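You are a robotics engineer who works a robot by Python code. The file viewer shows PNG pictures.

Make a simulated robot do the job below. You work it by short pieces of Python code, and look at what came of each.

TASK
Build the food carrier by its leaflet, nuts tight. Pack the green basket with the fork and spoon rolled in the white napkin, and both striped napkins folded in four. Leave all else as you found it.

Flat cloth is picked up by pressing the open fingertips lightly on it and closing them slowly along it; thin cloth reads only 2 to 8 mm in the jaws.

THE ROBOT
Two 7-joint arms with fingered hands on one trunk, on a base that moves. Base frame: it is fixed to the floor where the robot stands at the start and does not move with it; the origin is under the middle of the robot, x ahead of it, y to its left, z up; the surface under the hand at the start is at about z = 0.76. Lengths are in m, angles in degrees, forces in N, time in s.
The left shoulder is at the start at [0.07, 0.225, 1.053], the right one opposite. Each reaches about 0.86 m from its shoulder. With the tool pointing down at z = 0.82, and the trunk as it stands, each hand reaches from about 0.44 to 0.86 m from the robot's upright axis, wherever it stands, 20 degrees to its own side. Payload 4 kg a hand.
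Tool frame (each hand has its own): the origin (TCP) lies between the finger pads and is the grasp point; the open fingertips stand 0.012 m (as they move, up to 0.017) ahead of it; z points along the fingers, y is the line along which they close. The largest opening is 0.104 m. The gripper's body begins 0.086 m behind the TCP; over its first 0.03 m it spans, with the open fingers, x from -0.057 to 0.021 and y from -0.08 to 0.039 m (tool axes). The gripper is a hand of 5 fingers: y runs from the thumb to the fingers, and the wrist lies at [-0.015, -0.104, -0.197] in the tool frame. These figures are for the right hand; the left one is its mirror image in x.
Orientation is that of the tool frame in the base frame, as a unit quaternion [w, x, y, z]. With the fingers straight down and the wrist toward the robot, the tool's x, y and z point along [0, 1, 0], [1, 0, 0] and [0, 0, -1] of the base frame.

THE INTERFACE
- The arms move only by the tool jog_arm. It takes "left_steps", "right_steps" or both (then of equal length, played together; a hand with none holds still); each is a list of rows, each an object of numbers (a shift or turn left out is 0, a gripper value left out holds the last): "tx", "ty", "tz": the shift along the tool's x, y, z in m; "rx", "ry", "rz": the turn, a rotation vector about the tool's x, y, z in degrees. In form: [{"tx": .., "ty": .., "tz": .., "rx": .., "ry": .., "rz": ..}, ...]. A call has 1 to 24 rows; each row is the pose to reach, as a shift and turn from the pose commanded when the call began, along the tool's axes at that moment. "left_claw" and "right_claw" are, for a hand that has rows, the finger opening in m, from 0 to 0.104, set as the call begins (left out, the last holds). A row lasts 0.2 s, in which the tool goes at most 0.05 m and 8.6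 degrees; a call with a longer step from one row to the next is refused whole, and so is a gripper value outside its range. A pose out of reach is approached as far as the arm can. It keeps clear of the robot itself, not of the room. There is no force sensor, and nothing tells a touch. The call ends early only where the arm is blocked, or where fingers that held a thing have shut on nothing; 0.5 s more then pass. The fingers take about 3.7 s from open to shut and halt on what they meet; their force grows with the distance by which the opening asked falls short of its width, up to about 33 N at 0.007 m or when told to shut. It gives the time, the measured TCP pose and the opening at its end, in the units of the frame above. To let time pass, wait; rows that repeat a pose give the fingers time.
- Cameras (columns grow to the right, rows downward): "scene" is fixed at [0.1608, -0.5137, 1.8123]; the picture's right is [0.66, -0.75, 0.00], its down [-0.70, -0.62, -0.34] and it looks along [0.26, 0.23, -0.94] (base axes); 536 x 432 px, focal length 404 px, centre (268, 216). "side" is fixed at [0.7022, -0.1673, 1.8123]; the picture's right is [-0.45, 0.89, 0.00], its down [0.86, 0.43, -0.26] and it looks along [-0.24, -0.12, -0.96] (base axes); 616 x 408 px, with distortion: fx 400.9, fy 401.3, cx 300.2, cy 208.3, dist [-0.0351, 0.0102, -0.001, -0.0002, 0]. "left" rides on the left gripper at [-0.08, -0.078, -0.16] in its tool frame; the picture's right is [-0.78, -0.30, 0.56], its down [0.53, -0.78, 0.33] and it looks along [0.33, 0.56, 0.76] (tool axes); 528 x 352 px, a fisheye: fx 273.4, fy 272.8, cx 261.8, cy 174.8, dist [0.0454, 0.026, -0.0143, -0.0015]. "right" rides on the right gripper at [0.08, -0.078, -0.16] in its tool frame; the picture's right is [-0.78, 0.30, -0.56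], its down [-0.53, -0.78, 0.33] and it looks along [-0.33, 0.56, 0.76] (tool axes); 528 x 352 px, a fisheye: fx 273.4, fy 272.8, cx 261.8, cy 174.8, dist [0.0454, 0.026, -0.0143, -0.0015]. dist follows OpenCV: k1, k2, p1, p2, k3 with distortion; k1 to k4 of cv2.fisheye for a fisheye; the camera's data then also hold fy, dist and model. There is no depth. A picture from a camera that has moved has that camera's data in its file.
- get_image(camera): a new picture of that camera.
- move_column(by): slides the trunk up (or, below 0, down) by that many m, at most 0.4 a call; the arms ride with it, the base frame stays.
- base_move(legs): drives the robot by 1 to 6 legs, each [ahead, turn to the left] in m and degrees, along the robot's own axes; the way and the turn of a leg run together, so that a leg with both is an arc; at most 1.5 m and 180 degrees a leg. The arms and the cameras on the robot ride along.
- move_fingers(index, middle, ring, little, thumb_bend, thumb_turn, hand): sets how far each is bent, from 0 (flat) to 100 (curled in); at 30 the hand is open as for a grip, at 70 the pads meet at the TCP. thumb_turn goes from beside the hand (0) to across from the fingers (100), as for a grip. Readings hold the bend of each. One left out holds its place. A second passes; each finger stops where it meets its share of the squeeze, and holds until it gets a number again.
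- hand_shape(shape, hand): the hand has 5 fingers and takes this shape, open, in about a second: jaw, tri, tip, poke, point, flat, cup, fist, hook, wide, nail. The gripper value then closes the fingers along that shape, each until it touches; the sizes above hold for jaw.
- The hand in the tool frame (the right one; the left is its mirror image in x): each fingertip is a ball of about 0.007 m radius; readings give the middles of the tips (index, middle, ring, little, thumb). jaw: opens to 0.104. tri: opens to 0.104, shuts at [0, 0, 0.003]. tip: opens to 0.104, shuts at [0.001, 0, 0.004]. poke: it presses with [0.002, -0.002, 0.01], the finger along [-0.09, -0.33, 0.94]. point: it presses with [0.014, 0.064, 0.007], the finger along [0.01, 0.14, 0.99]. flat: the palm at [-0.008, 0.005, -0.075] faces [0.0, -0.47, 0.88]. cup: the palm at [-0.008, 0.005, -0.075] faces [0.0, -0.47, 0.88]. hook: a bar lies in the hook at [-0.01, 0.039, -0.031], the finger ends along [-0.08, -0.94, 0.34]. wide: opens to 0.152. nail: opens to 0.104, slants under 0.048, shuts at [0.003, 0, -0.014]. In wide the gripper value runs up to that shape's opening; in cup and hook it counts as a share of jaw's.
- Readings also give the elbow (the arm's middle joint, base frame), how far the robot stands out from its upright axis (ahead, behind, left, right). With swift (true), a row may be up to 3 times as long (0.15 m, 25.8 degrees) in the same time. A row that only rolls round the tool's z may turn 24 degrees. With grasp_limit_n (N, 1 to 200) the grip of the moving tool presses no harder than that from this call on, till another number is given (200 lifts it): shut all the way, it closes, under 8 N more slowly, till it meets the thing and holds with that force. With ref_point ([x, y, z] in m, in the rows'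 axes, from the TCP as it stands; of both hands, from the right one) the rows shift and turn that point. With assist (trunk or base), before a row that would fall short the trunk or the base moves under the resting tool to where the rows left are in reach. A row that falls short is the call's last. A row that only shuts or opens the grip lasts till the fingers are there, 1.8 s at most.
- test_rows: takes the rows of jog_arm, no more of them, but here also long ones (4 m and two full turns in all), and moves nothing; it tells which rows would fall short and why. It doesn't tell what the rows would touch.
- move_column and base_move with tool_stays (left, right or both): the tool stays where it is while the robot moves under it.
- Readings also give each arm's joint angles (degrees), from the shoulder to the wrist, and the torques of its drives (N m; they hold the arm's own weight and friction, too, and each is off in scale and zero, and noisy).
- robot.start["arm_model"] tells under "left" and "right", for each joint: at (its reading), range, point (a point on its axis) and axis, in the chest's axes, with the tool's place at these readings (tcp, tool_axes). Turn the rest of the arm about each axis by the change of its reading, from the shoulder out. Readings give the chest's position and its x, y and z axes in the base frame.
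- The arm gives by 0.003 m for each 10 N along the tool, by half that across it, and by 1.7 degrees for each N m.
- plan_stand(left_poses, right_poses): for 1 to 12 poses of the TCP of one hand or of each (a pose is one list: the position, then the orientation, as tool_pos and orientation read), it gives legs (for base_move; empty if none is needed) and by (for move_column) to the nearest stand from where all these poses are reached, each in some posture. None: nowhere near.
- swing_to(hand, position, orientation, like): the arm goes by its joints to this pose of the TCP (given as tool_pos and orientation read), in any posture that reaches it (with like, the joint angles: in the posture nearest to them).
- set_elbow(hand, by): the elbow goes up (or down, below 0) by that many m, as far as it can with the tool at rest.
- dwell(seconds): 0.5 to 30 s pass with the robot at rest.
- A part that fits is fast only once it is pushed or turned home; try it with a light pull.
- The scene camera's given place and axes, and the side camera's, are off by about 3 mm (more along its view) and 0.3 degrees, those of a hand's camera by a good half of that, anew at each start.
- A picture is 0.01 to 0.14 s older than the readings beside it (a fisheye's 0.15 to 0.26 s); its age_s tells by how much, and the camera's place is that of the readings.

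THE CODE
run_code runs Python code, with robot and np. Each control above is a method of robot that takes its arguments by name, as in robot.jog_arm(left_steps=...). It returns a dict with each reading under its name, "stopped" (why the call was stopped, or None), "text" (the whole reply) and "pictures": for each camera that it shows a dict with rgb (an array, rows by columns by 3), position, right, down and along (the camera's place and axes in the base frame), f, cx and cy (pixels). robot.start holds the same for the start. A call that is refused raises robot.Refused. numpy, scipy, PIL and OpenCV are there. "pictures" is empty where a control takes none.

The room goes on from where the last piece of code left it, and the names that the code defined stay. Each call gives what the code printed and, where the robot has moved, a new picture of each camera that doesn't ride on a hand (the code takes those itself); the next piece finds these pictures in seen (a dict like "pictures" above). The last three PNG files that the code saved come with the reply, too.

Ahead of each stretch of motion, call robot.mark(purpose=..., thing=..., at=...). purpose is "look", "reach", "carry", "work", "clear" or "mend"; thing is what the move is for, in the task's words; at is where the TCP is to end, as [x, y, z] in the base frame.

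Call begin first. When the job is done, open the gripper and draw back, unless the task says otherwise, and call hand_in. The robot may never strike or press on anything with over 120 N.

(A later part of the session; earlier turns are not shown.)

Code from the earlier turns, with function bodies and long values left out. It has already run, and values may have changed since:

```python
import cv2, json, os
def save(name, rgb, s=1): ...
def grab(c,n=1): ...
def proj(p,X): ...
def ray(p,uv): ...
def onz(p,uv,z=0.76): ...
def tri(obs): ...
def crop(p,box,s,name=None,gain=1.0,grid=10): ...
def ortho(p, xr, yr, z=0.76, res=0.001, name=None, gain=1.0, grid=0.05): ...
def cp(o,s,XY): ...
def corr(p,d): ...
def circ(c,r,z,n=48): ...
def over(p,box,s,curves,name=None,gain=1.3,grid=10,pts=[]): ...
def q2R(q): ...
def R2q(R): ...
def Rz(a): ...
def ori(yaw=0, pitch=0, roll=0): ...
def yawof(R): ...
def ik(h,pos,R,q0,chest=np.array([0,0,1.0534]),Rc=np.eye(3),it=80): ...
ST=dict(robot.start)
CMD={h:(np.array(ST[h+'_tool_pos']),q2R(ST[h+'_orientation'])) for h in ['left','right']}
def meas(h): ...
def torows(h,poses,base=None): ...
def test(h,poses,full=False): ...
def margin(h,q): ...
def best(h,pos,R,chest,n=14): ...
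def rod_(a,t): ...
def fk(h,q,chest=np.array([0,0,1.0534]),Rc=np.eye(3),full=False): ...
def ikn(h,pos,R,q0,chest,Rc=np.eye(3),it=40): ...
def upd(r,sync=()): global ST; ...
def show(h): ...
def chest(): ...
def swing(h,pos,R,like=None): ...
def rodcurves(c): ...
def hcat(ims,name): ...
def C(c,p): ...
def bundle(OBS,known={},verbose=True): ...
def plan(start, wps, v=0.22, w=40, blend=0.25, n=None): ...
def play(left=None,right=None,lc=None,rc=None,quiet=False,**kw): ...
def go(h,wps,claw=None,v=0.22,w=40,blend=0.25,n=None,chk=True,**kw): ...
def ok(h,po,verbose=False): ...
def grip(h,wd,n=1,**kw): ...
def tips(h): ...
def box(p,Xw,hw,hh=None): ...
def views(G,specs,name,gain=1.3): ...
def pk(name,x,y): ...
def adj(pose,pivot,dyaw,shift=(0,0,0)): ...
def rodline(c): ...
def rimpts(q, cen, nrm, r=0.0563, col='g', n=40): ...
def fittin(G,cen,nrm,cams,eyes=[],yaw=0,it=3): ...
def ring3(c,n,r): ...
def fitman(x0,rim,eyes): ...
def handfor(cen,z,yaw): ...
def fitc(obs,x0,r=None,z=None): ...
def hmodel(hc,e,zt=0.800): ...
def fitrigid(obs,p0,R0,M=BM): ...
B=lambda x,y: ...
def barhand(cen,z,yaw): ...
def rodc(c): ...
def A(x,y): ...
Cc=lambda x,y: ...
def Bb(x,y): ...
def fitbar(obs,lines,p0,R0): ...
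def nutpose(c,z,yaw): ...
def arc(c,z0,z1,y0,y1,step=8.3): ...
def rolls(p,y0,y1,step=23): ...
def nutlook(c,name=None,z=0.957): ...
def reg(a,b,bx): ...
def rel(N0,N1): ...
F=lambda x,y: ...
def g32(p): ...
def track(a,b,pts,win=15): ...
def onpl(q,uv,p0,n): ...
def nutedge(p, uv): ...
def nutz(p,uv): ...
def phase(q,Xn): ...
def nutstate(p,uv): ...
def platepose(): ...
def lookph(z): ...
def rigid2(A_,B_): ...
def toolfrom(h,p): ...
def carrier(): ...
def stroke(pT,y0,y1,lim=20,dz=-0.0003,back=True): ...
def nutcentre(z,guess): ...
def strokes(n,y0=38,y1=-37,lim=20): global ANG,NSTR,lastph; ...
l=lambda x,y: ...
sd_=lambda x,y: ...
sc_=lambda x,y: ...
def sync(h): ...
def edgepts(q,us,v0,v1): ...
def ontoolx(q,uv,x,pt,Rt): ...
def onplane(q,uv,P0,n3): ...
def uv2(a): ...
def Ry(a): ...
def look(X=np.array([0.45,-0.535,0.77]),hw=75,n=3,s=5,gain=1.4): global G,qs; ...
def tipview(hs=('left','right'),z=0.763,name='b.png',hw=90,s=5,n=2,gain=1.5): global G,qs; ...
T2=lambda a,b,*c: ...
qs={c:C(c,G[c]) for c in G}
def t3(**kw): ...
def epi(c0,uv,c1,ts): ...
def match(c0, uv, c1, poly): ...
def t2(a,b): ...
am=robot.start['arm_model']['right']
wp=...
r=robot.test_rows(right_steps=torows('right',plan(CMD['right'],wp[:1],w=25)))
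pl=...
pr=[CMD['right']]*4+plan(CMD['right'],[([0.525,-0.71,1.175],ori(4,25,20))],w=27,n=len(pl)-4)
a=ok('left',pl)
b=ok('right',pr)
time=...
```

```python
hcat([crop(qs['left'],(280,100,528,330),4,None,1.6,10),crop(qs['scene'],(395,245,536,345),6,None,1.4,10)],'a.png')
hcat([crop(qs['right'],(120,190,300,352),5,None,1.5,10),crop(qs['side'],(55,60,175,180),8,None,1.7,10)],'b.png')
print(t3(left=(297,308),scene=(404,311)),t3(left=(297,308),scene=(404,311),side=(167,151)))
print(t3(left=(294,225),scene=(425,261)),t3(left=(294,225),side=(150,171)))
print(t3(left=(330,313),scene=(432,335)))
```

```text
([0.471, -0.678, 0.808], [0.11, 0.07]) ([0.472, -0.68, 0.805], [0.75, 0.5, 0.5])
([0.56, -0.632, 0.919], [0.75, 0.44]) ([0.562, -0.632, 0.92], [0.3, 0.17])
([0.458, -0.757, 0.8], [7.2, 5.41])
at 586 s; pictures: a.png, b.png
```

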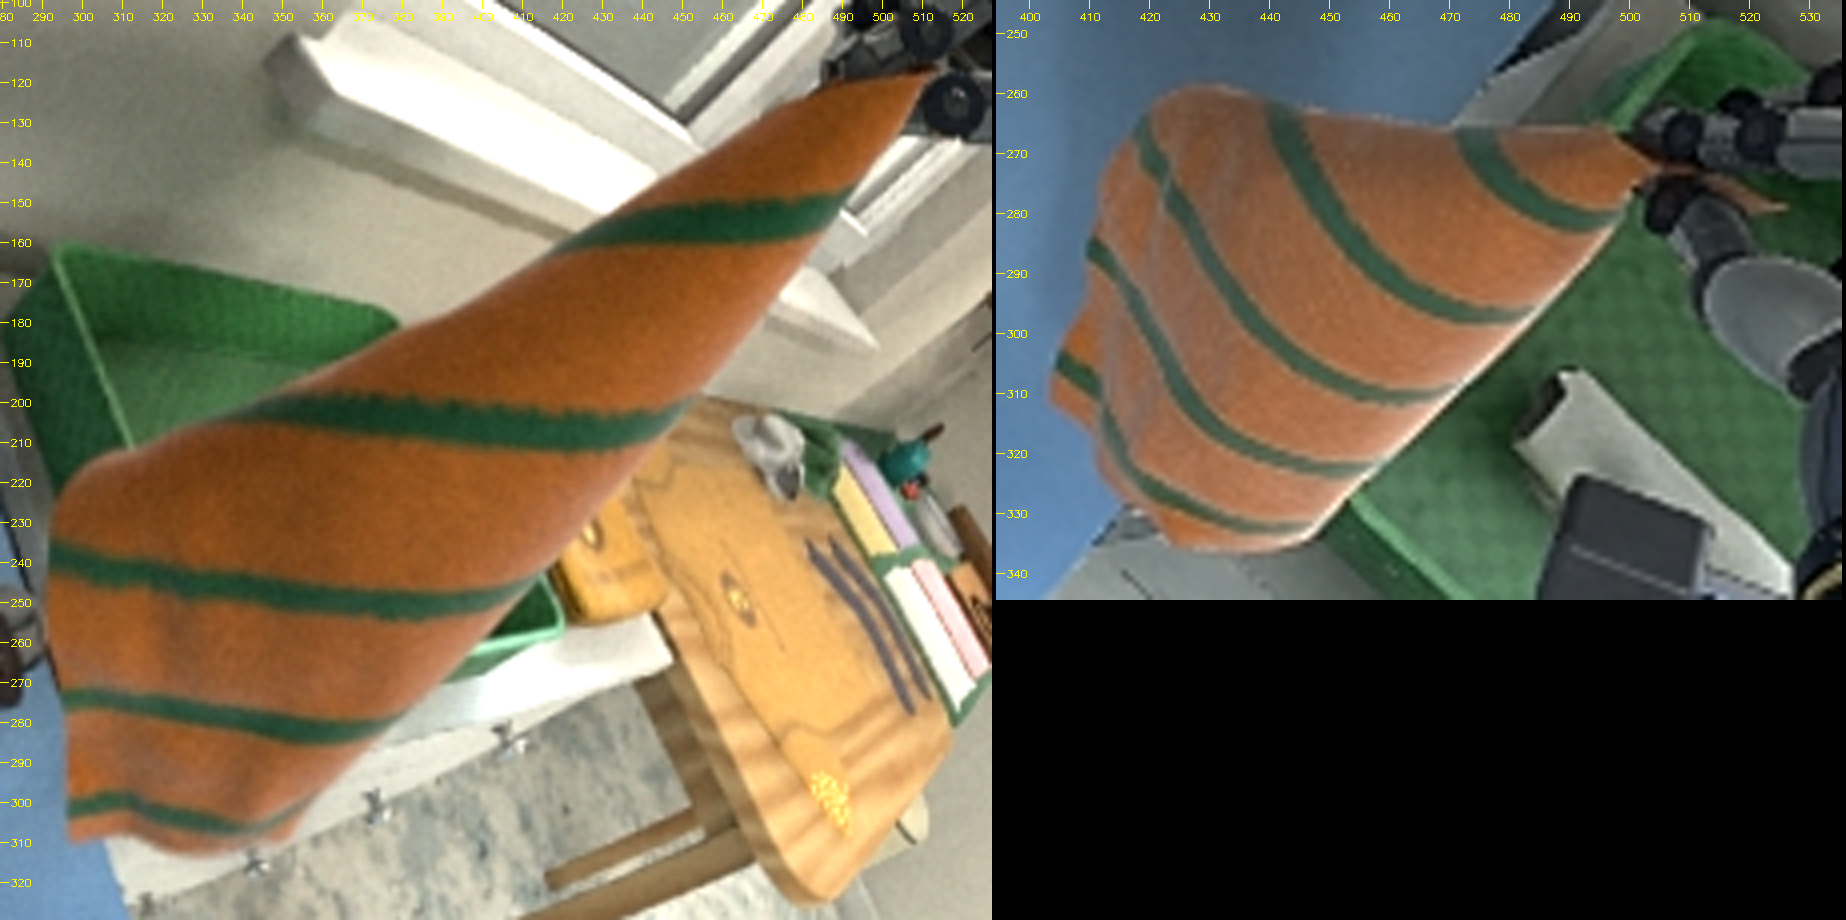

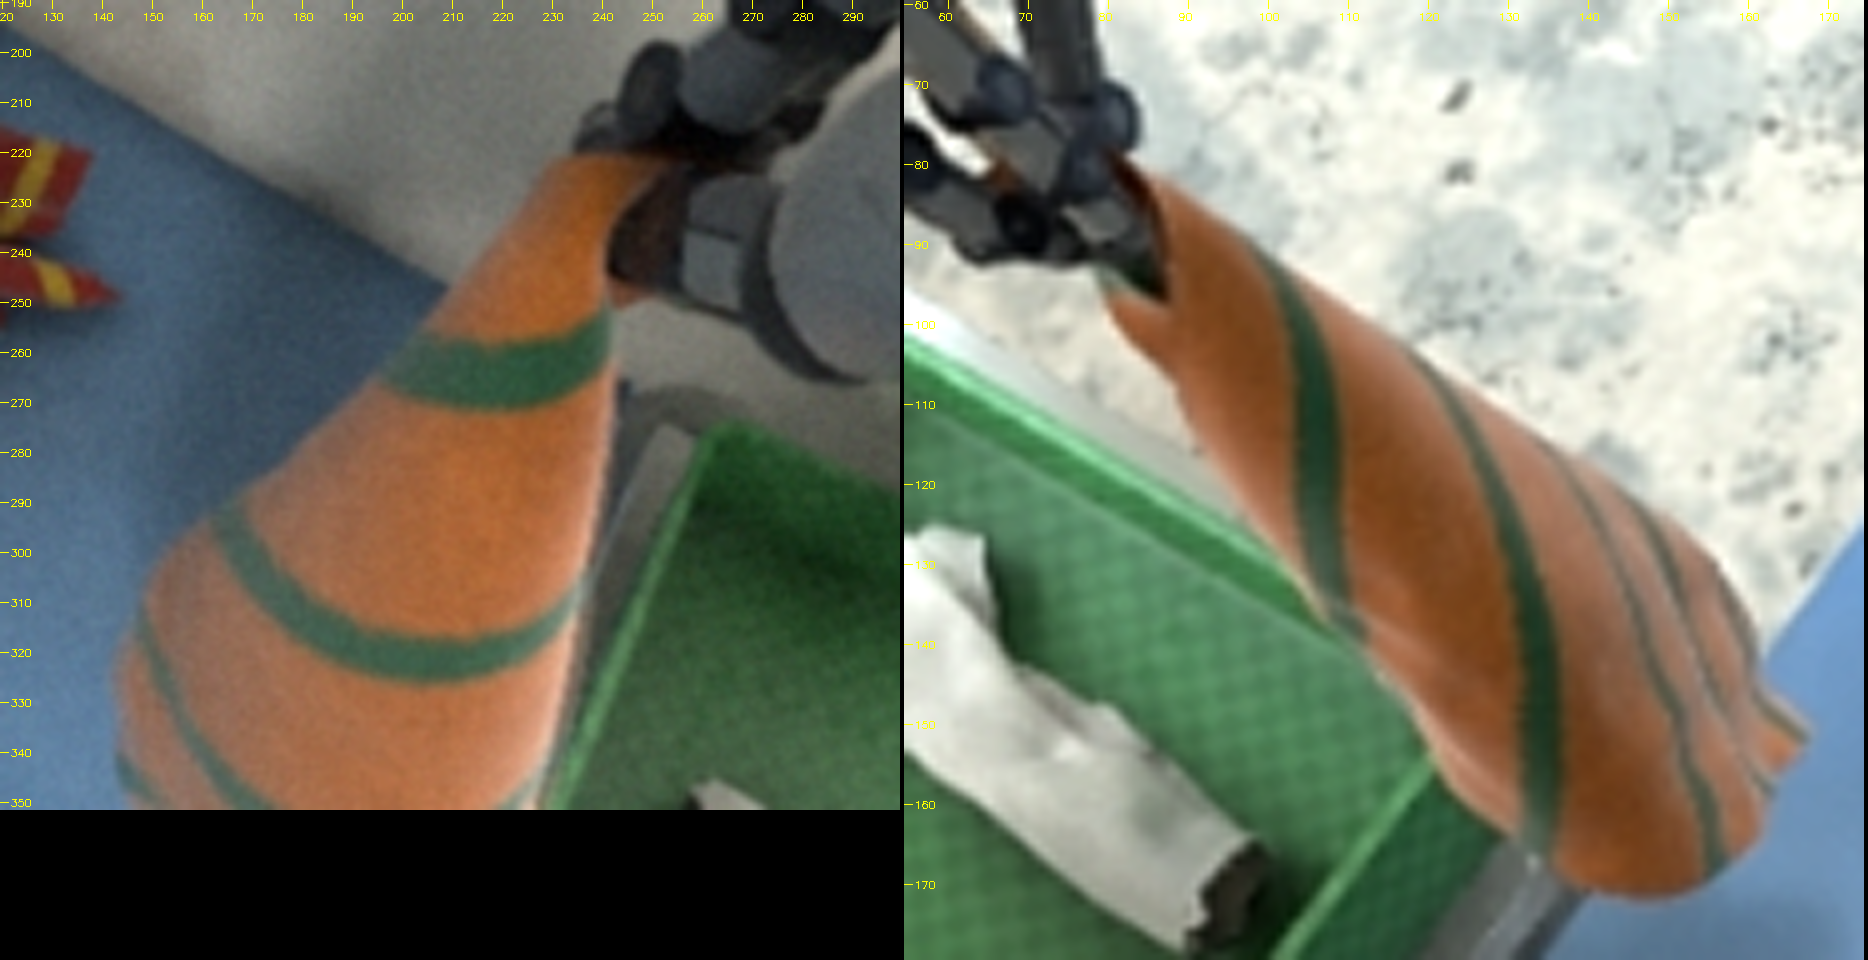

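```python
for pos in [(0.50,-0.69,1.17),(0.46,-0.70,1.17),(0.50,-0.76,1.17)]:
  for yw,pit,rl in [(90,0,0),(110,-10,0),(135,-15,0),(135,0,-20),(135,-20,-20),(150,-20,-20),(-90,-10,0),(-110,-20,0),(-130,-20,20)]:
    po=plan(CMD['right'],[((np.array(pos)+CMD['right'][0])/2,ori(yw/2,10,rl/2+10)),(pos,ori(yw,pit,rl))],w=40)
    r=robot.test_rows(right_steps=torows('right',po if len(po)<=24 else [po[int(round(i))] for i in np.linspace(0,len(po)-1,24)]))
    print(pos,yw,pit,rl,len(po),r['text'].split('\n')[0][:170])
```

```text
(0.5, -0.69, 1.17) 90 0 0 13 every row is in reach
(0.5, -0.69, 1.17) 110 -10 0 15 every row is in reach
(0.5, -0.69, 1.17) 135 -15 0 19 every row is in reach
(0.5, -0.69, 1.17) 135 0 -20 18 every row is in reach
(0.5, -0.69, 1.17) 135 -20 -20 19 every row is in reach
(0.5, -0.69, 1.17) 150 -20 -20 21 every row is in reach
(0.5, -0.69, 1.17) -90 -10 0 15 every row is in reach
(0.5, -0.69, 1.17) -110 -20 0 18 every row is in reach
(0.5, -0.69, 1.17) -130 -20 20 19 right hand would fall short: row 16, 17, 18, 19 (row 16: the arm would meet the robot's body; short by 0.001 m and 5.0 degrees; another posture of the arm reaches the las
(0.46, -0.7, 1.17) 90 0 0 13 every row is in reach
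(0.46, -0.7, 1.17) 110 -10 0 15 every row is in reach
(0.46, -0.7, 1.17) 135 -15 0 19 every row is in reach
(0.46, -0.7, 1.17) 135 0 -20 18 every row is in reach
(0.46, -0.7, 1.17) 135 -20 -20 19 every row is in reach
(0.46, -0.7, 1.17) 150 -20 -20 21 every row is in reach
(0.46, -0.7, 1.17) -90 -10 0 15 every row is in reach
(0.46, -0.7, 1.17) -110 -20 0 18 every row is in reach
(0.46, -0.7, 1.17) -130 -20 20 19 right hand would fall short: row 16, 17, 18, 19 (row 16: the arm would meet the robot's body; short by 0.002 m and 4.0 degrees; another posture of the arm reaches the las
(0.5, -0.76, 1.17) 90 0 0 13 every row is in reach
(0.5, -0.76, 1.17) 110 -10 0 15 every row is in reach
(0.5, -0.76, 1.17) 135 -15 0 19 every row is in reach
(0.5, -0.76, 1.17) 135 0 -20 18 every row is in reach
(0.5, -0.76, 1.17) 135 -20 -20 19 every row is in reach
(0.5, -0.76, 1.17) 150 -20 -20 21 every row is in reach
(0.5, -0.76, 1.17) -90 -10 0 15 every row is in reach
(0.5, -0.76, 1.17) -110 -20 0 18 every row is in reach
(0.5, -0.76, 1.17) -130 -20 20 19 right hand would fall short: row 19 (row 19: joint 3, 7 at its end (1 is at the shoulder); short by 0.002 m and 3.0 degrees; another posture of the arm reaches the last p
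at 586 s; pictures: scene, side
```

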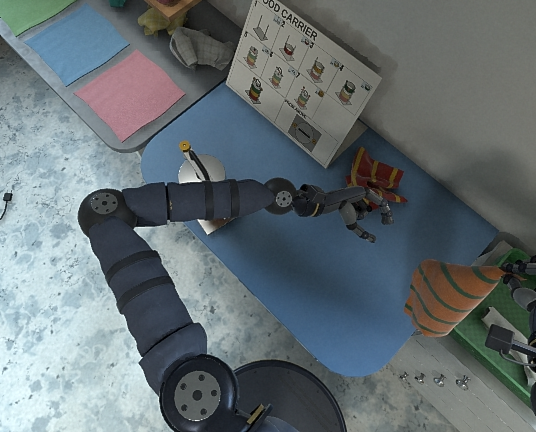

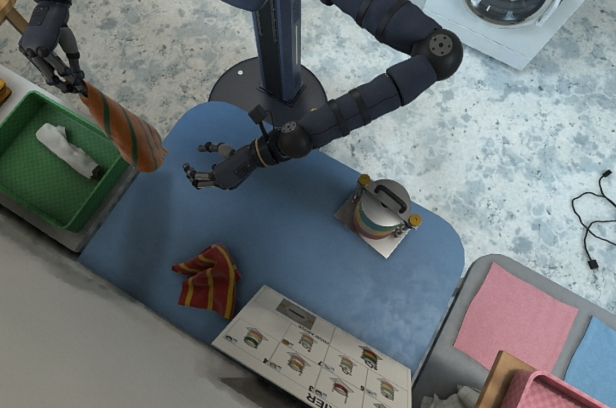

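```python
pr=plan(CMD['right'],[([0.51,-0.695,1.175],ori(68,8,6)),([0.50,-0.685,1.17],ori(135,-12,-8))],w=40)
pl=plan(CMD['left'],[([0.55,-0.545,0.975],ori(-25,0,-70))],w=30,n=len(pr))
a=ok('left',pl); b=ok('right',pr); print(len(pl),len(pr),a,b)
if a and b:
    robot.mark(purpose='reach',thing='second corner of the orange striped napkin',at=[0.55,-0.545,0.975])
    play(left=pl,right=pr)
    print(ST['right_elbow'],ST['left_elbow'])
    time.sleep(0.5)
    look(np.array([0.50,-0.68,0.95]),90,3,5)
```

```text
19 19 True True
left t=590.1 [ 0.5501 -0.5449  0.9753] yaw -24.9 z [-0.396 -0.852 -0.342] err mm [0.1 0.1 0.3] deg [-0.  -0.1  0.1] w 0.0359 q [53, 57, -60, 82, 145, -51, -6] stop None
right t=590.1 [ 0.499  -0.6844  1.1696] yaw 135.1 z [ 0.247 -0.048 -0.968] err mm [-1.   0.6 -0.4] deg [-0.1 -0.2  0.1] w 0.0 q [113, 6, -88, 60, 132, -95, -83] stop None
[0.332, -0.956, 1.298] [0.249, -0.212, 1.062]
b.png [('scene', (344, 203, 524, 383), 5, 0), ('side', (52, 46, 232, 226), 5, 904)]
at 591 s; pictures: scene, side, a.png, b.png
```

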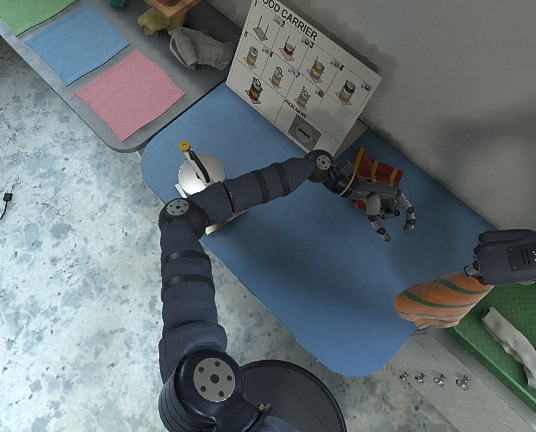

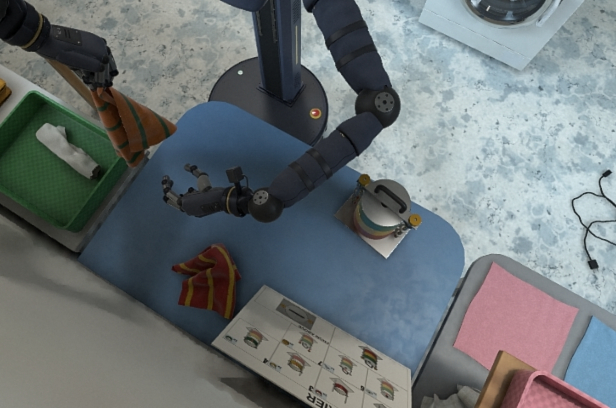

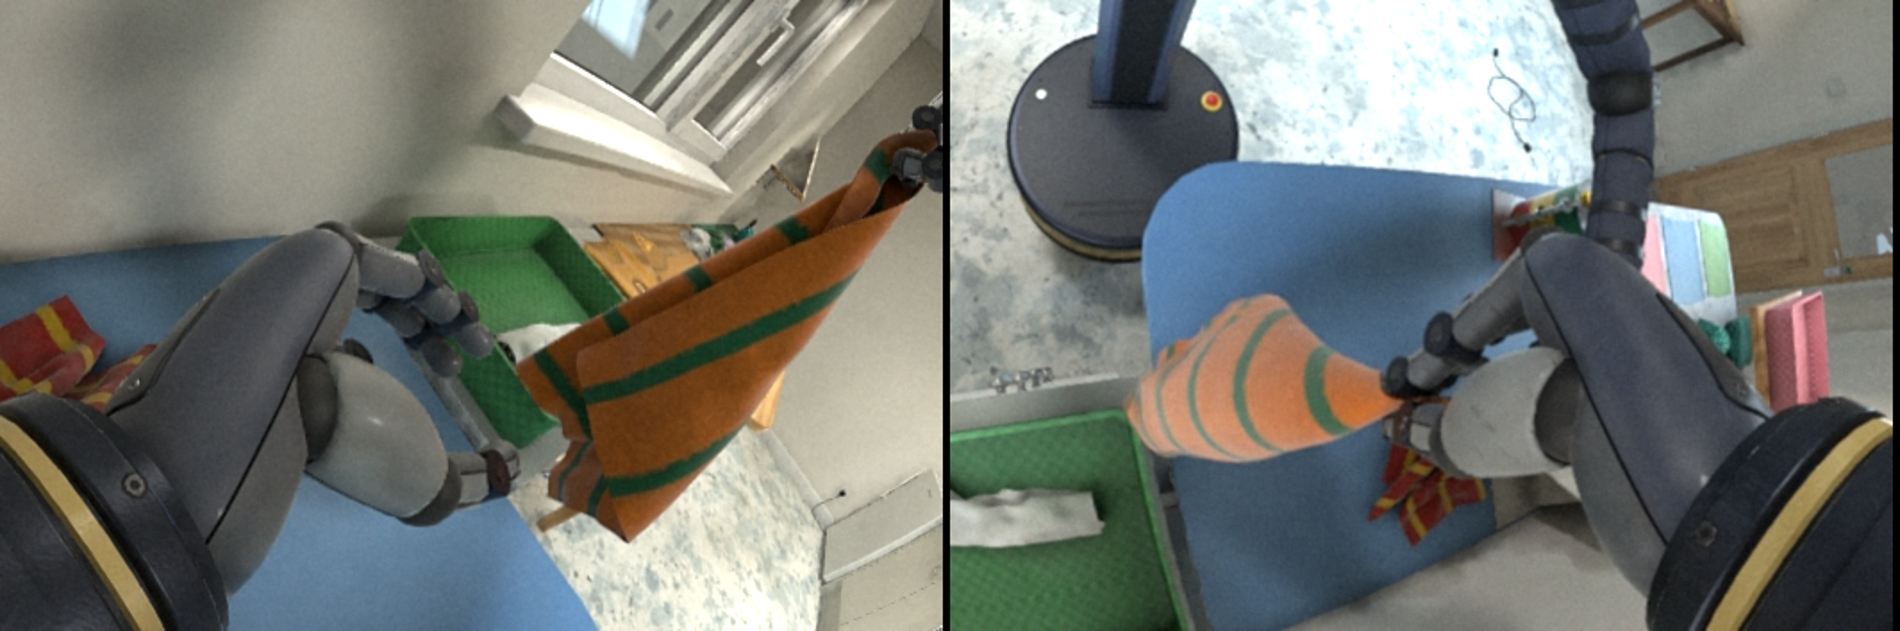

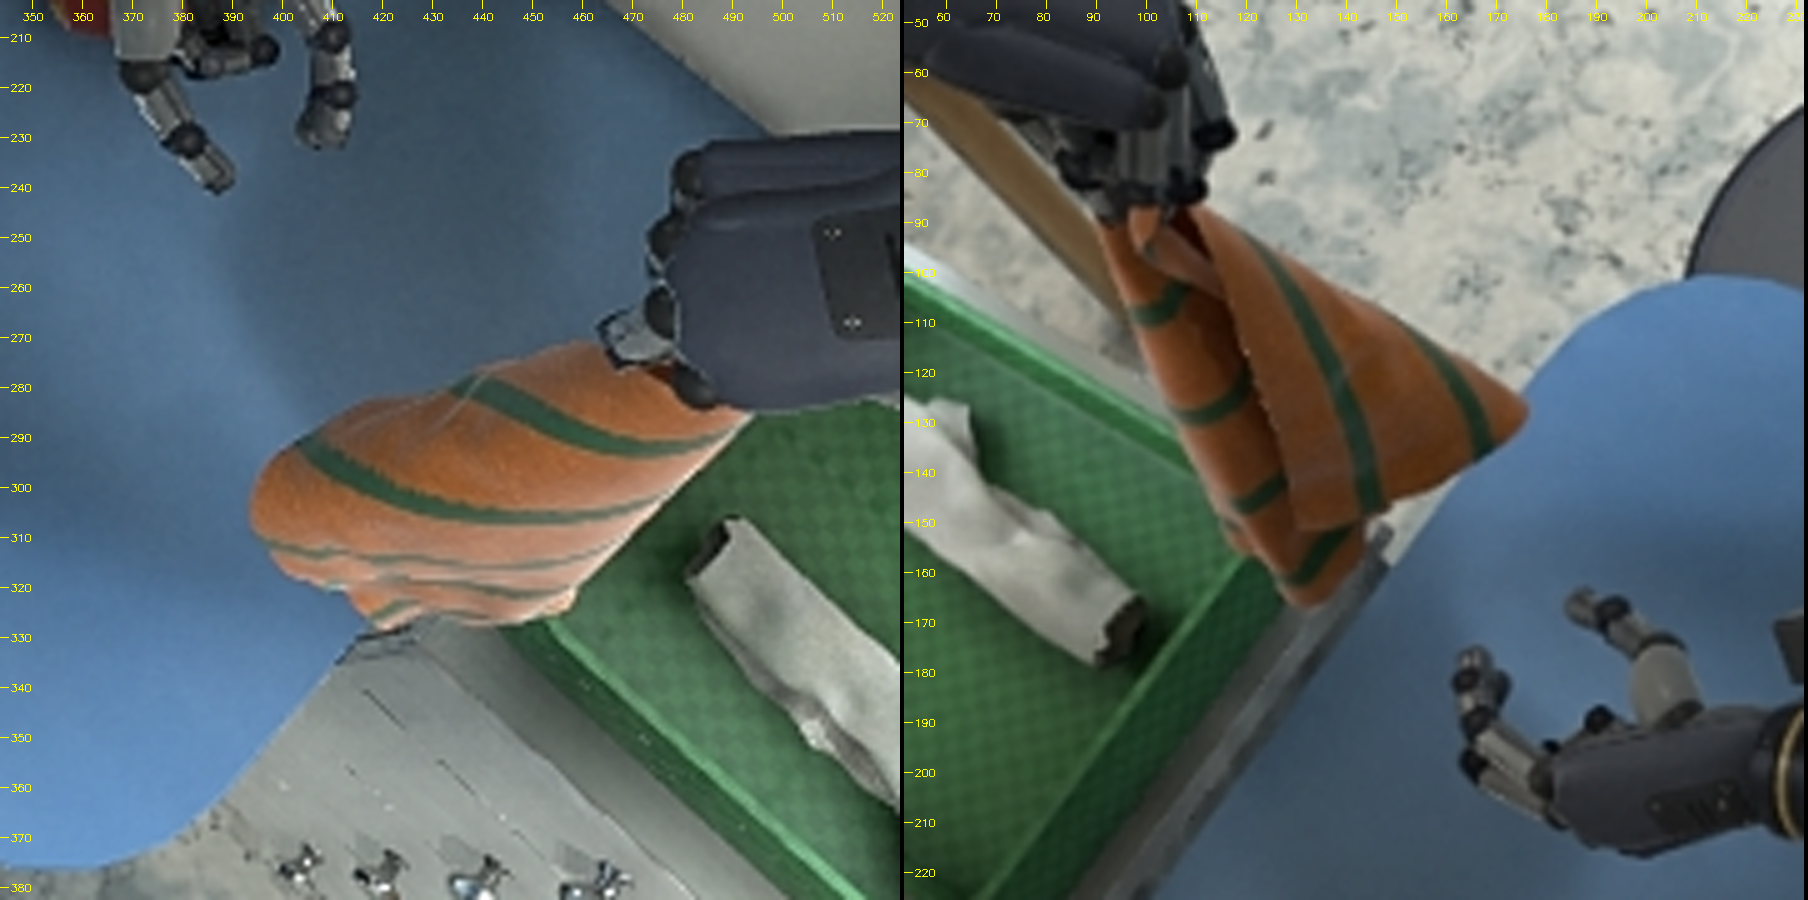

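```python
hcat([crop(qs['left'],(280,130,440,320),5,None,1.7,10),crop(qs['side'],(100,95,185,175),11,None,1.9,10)],'a.png')
print('P',t3(left=(322,197),side=(130.5,151)))
print('s1',t3(left=(326,222),side=(145,148)))
print('s2',t3(left=(340,272),side=(167.5,136.5)))
print('fold',t3(left=(350,302),side=(176,128)))
print('R?',t3(left=(288,204),side=(132,166)))
st=[(145,148),(142,135),(137,120),(130,105),(123,95)]
for uv in [(345,216),(380,203),(420,186)]: print(uv,match('left',uv,'side',st))
ed=[(130.5,151),(128,140),(124,125),(118,108),(112,95)]
for uv in [(330,192),(350,185),(380,171),(420,152)]: print(uv,match('left',uv,'side',ed))
```

```text
P ([0.545, -0.687, 0.943], [0.77, 0.39])
s1 ([0.52, -0.662, 0.94], [0.63, 0.3])
s2 ([0.47, -0.633, 0.934], [0.23, 0.1])
fold ([0.436, -0.634, 0.919], [1.48, 0.66])
R? ([0.567, -0.691, 0.894], [0.48, 0.26])
(345, 216) (array([ 0.5124, -0.6619,  0.964 ]), 0.12, array([143.3, 140.7]))
(380, 203) (array([ 0.5013, -0.6596,  1.005 ]), 0.06, array([140.1, 129.2]))
(420, 186) (array([ 0.4904, -0.6604,  1.0465]), 0.06, array([135.1, 115.9]))
(330, 192) (array([ 0.5433, -0.681 ,  0.9583]), 0.08, array([130.1, 149.3]))
(350, 185) (array([ 0.5345, -0.679 ,  0.984 ]), 0.12, array([128.4, 141.9]))
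(380, 171) (array([ 0.5253, -0.6731,  1.022 ]), 0.0, array([125.9, 132.1]))
(420, 152) (array([ 0.5142, -0.6686,  1.0657]), 0.11, array([122. , 119.2]))
at 591 s; pictures: a.png
```

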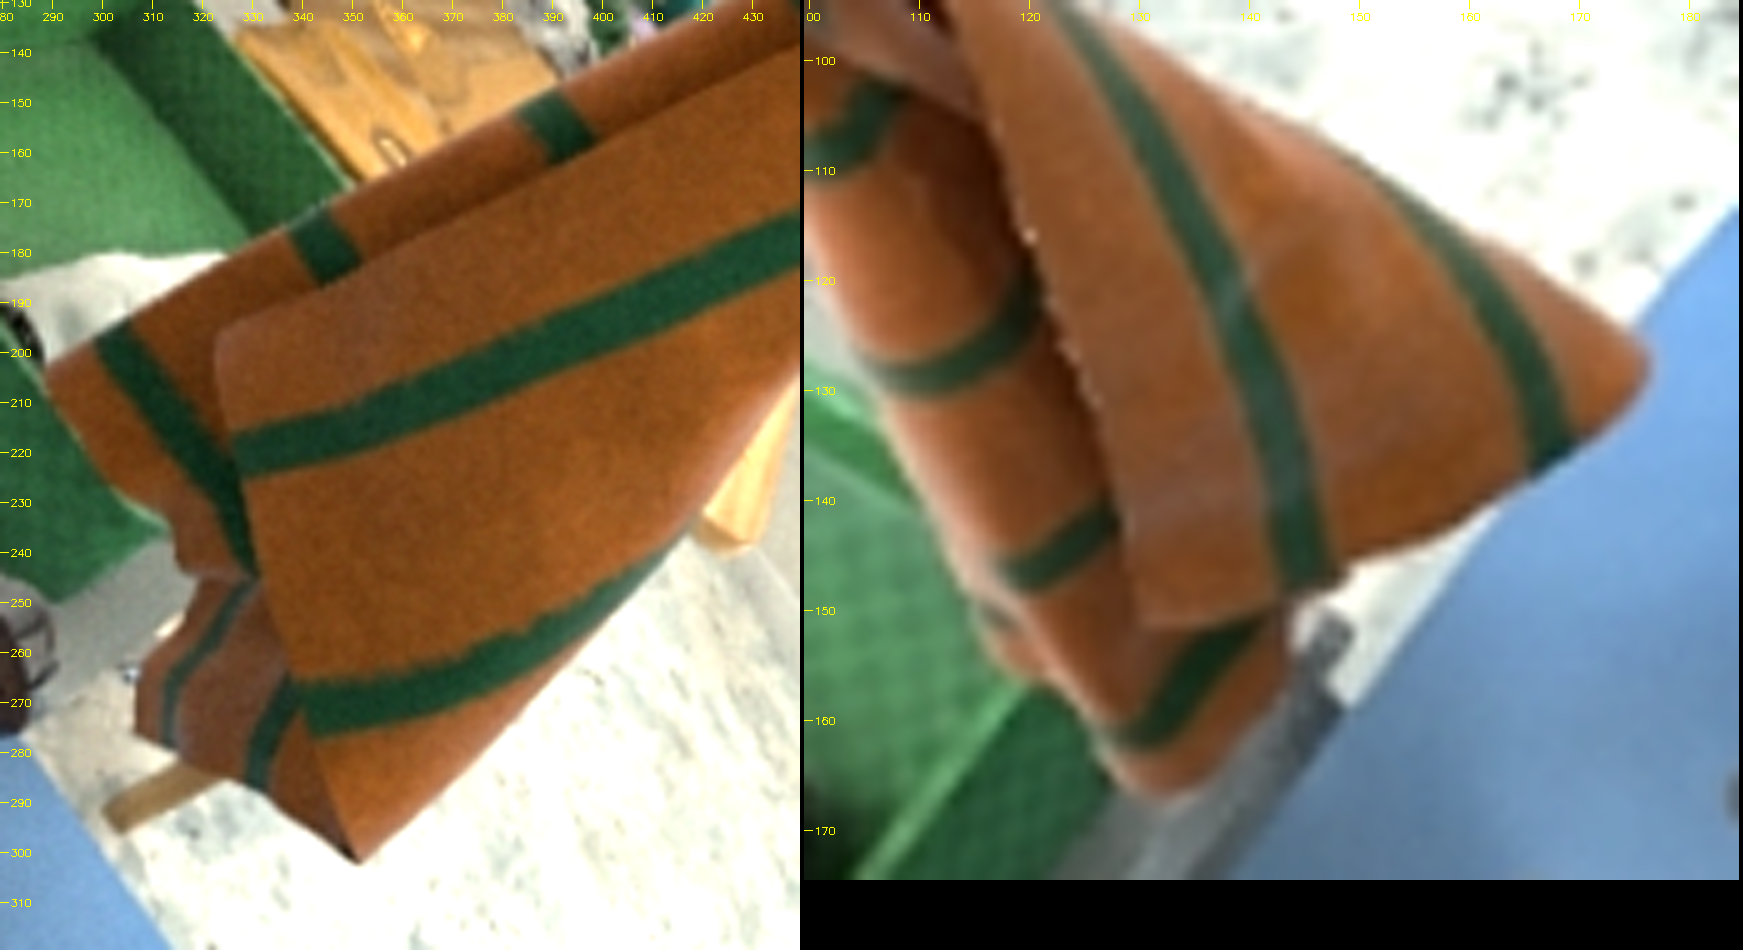

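```python
robot.mark(purpose='work',thing='orange striped napkin',at=[0.50,-0.685,1.17])
go('right',[([0.50,-0.685,1.17],ori(128,0,-60))],w=40)
time.sleep(0.8)
look(np.array([0.50,-0.68,0.95]),90,3,5)
```

```text
right t=593.3 [ 0.4989 -0.6846  1.17  ] yaw 127.9 z [ 0.683  0.53  -0.502] err mm [-1.1  0.4  0. ] deg [-0.2  0.  -0.1] w 0.0 q [95, 38, -76, 105, 120, -42, -94] stop None
b.png [('scene', (344, 203, 524, 383), 5, 0), ('side', (52, 46, 232, 226), 5, 904)]
at 599 s; pictures: scene, side, a.png, b.png
```

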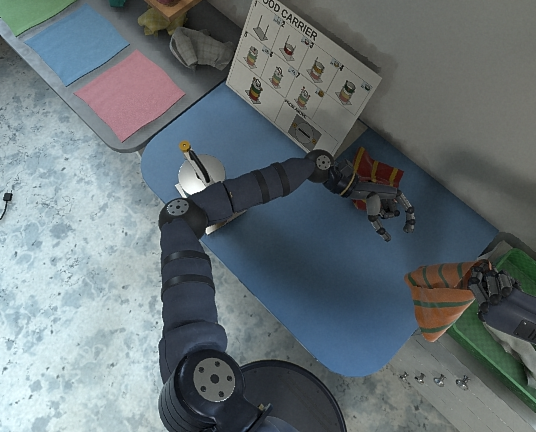

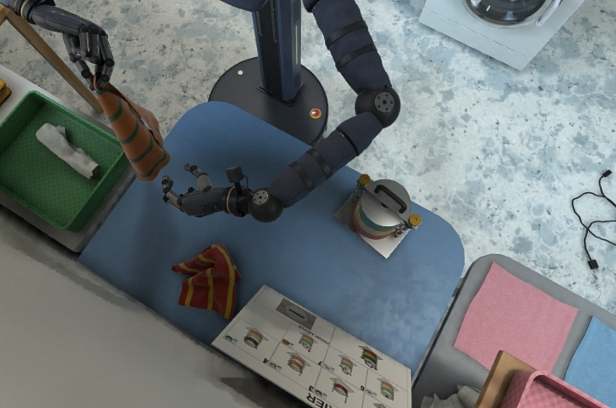

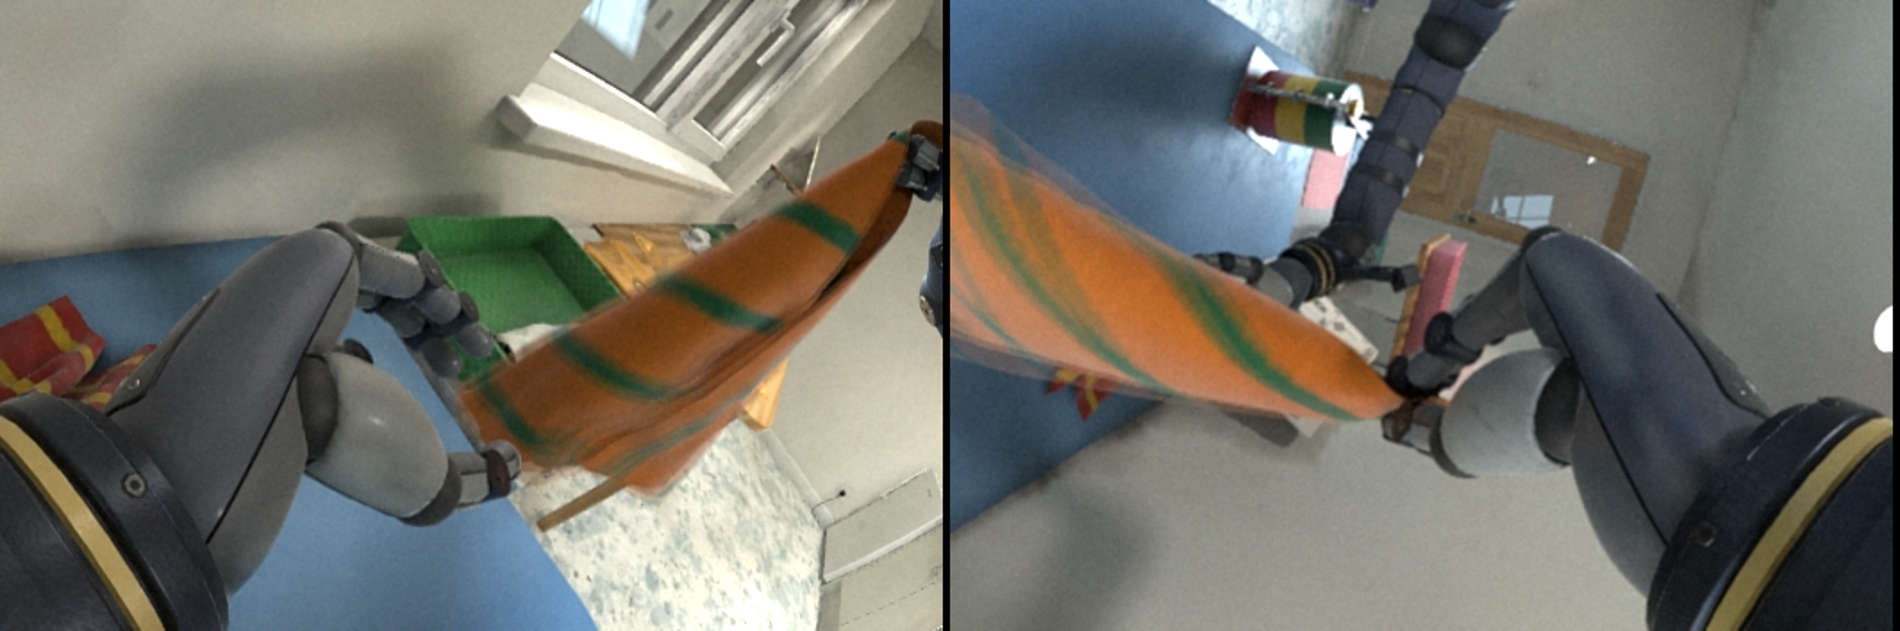

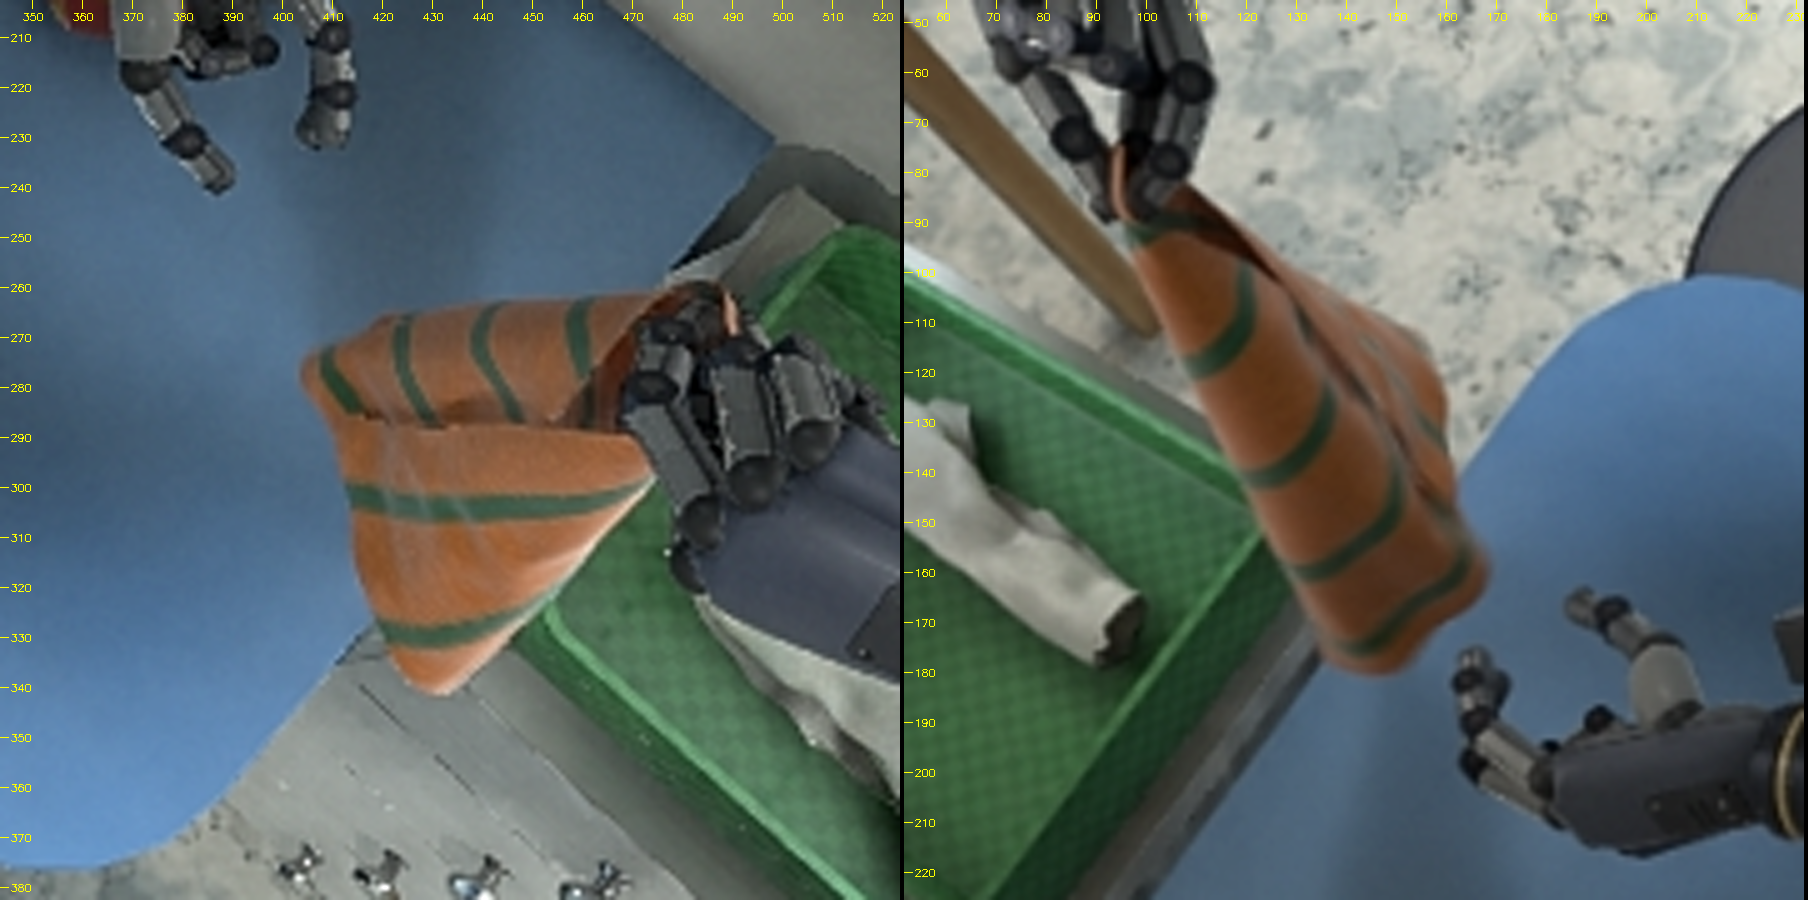

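```python
time.sleep(2.0)
a_=[grab('left',1)['rgb'].astype(float) for _ in range(3)]
print([np.abs(cv2.blur(a_[i]-a_[0],(5,5))).max() for i in (1,2)])
look(np.array([0.50,-0.68,0.95]),90,1,5)
hcat([crop(qs['left'],(240,60,528,320),4,None,1.7,10),crop(qs['right'],(0,30,270,270),3,None,1.5,10)],'a.png')
```

```text
[np.float64(7.640000000000001), np.float64(13.48)]
b.png [('scene', (344, 203, 524, 383), 5, 0), ('side', (52, 46, 232, 226), 5, 904)]
at 599 s; pictures: b.png, a.png
```

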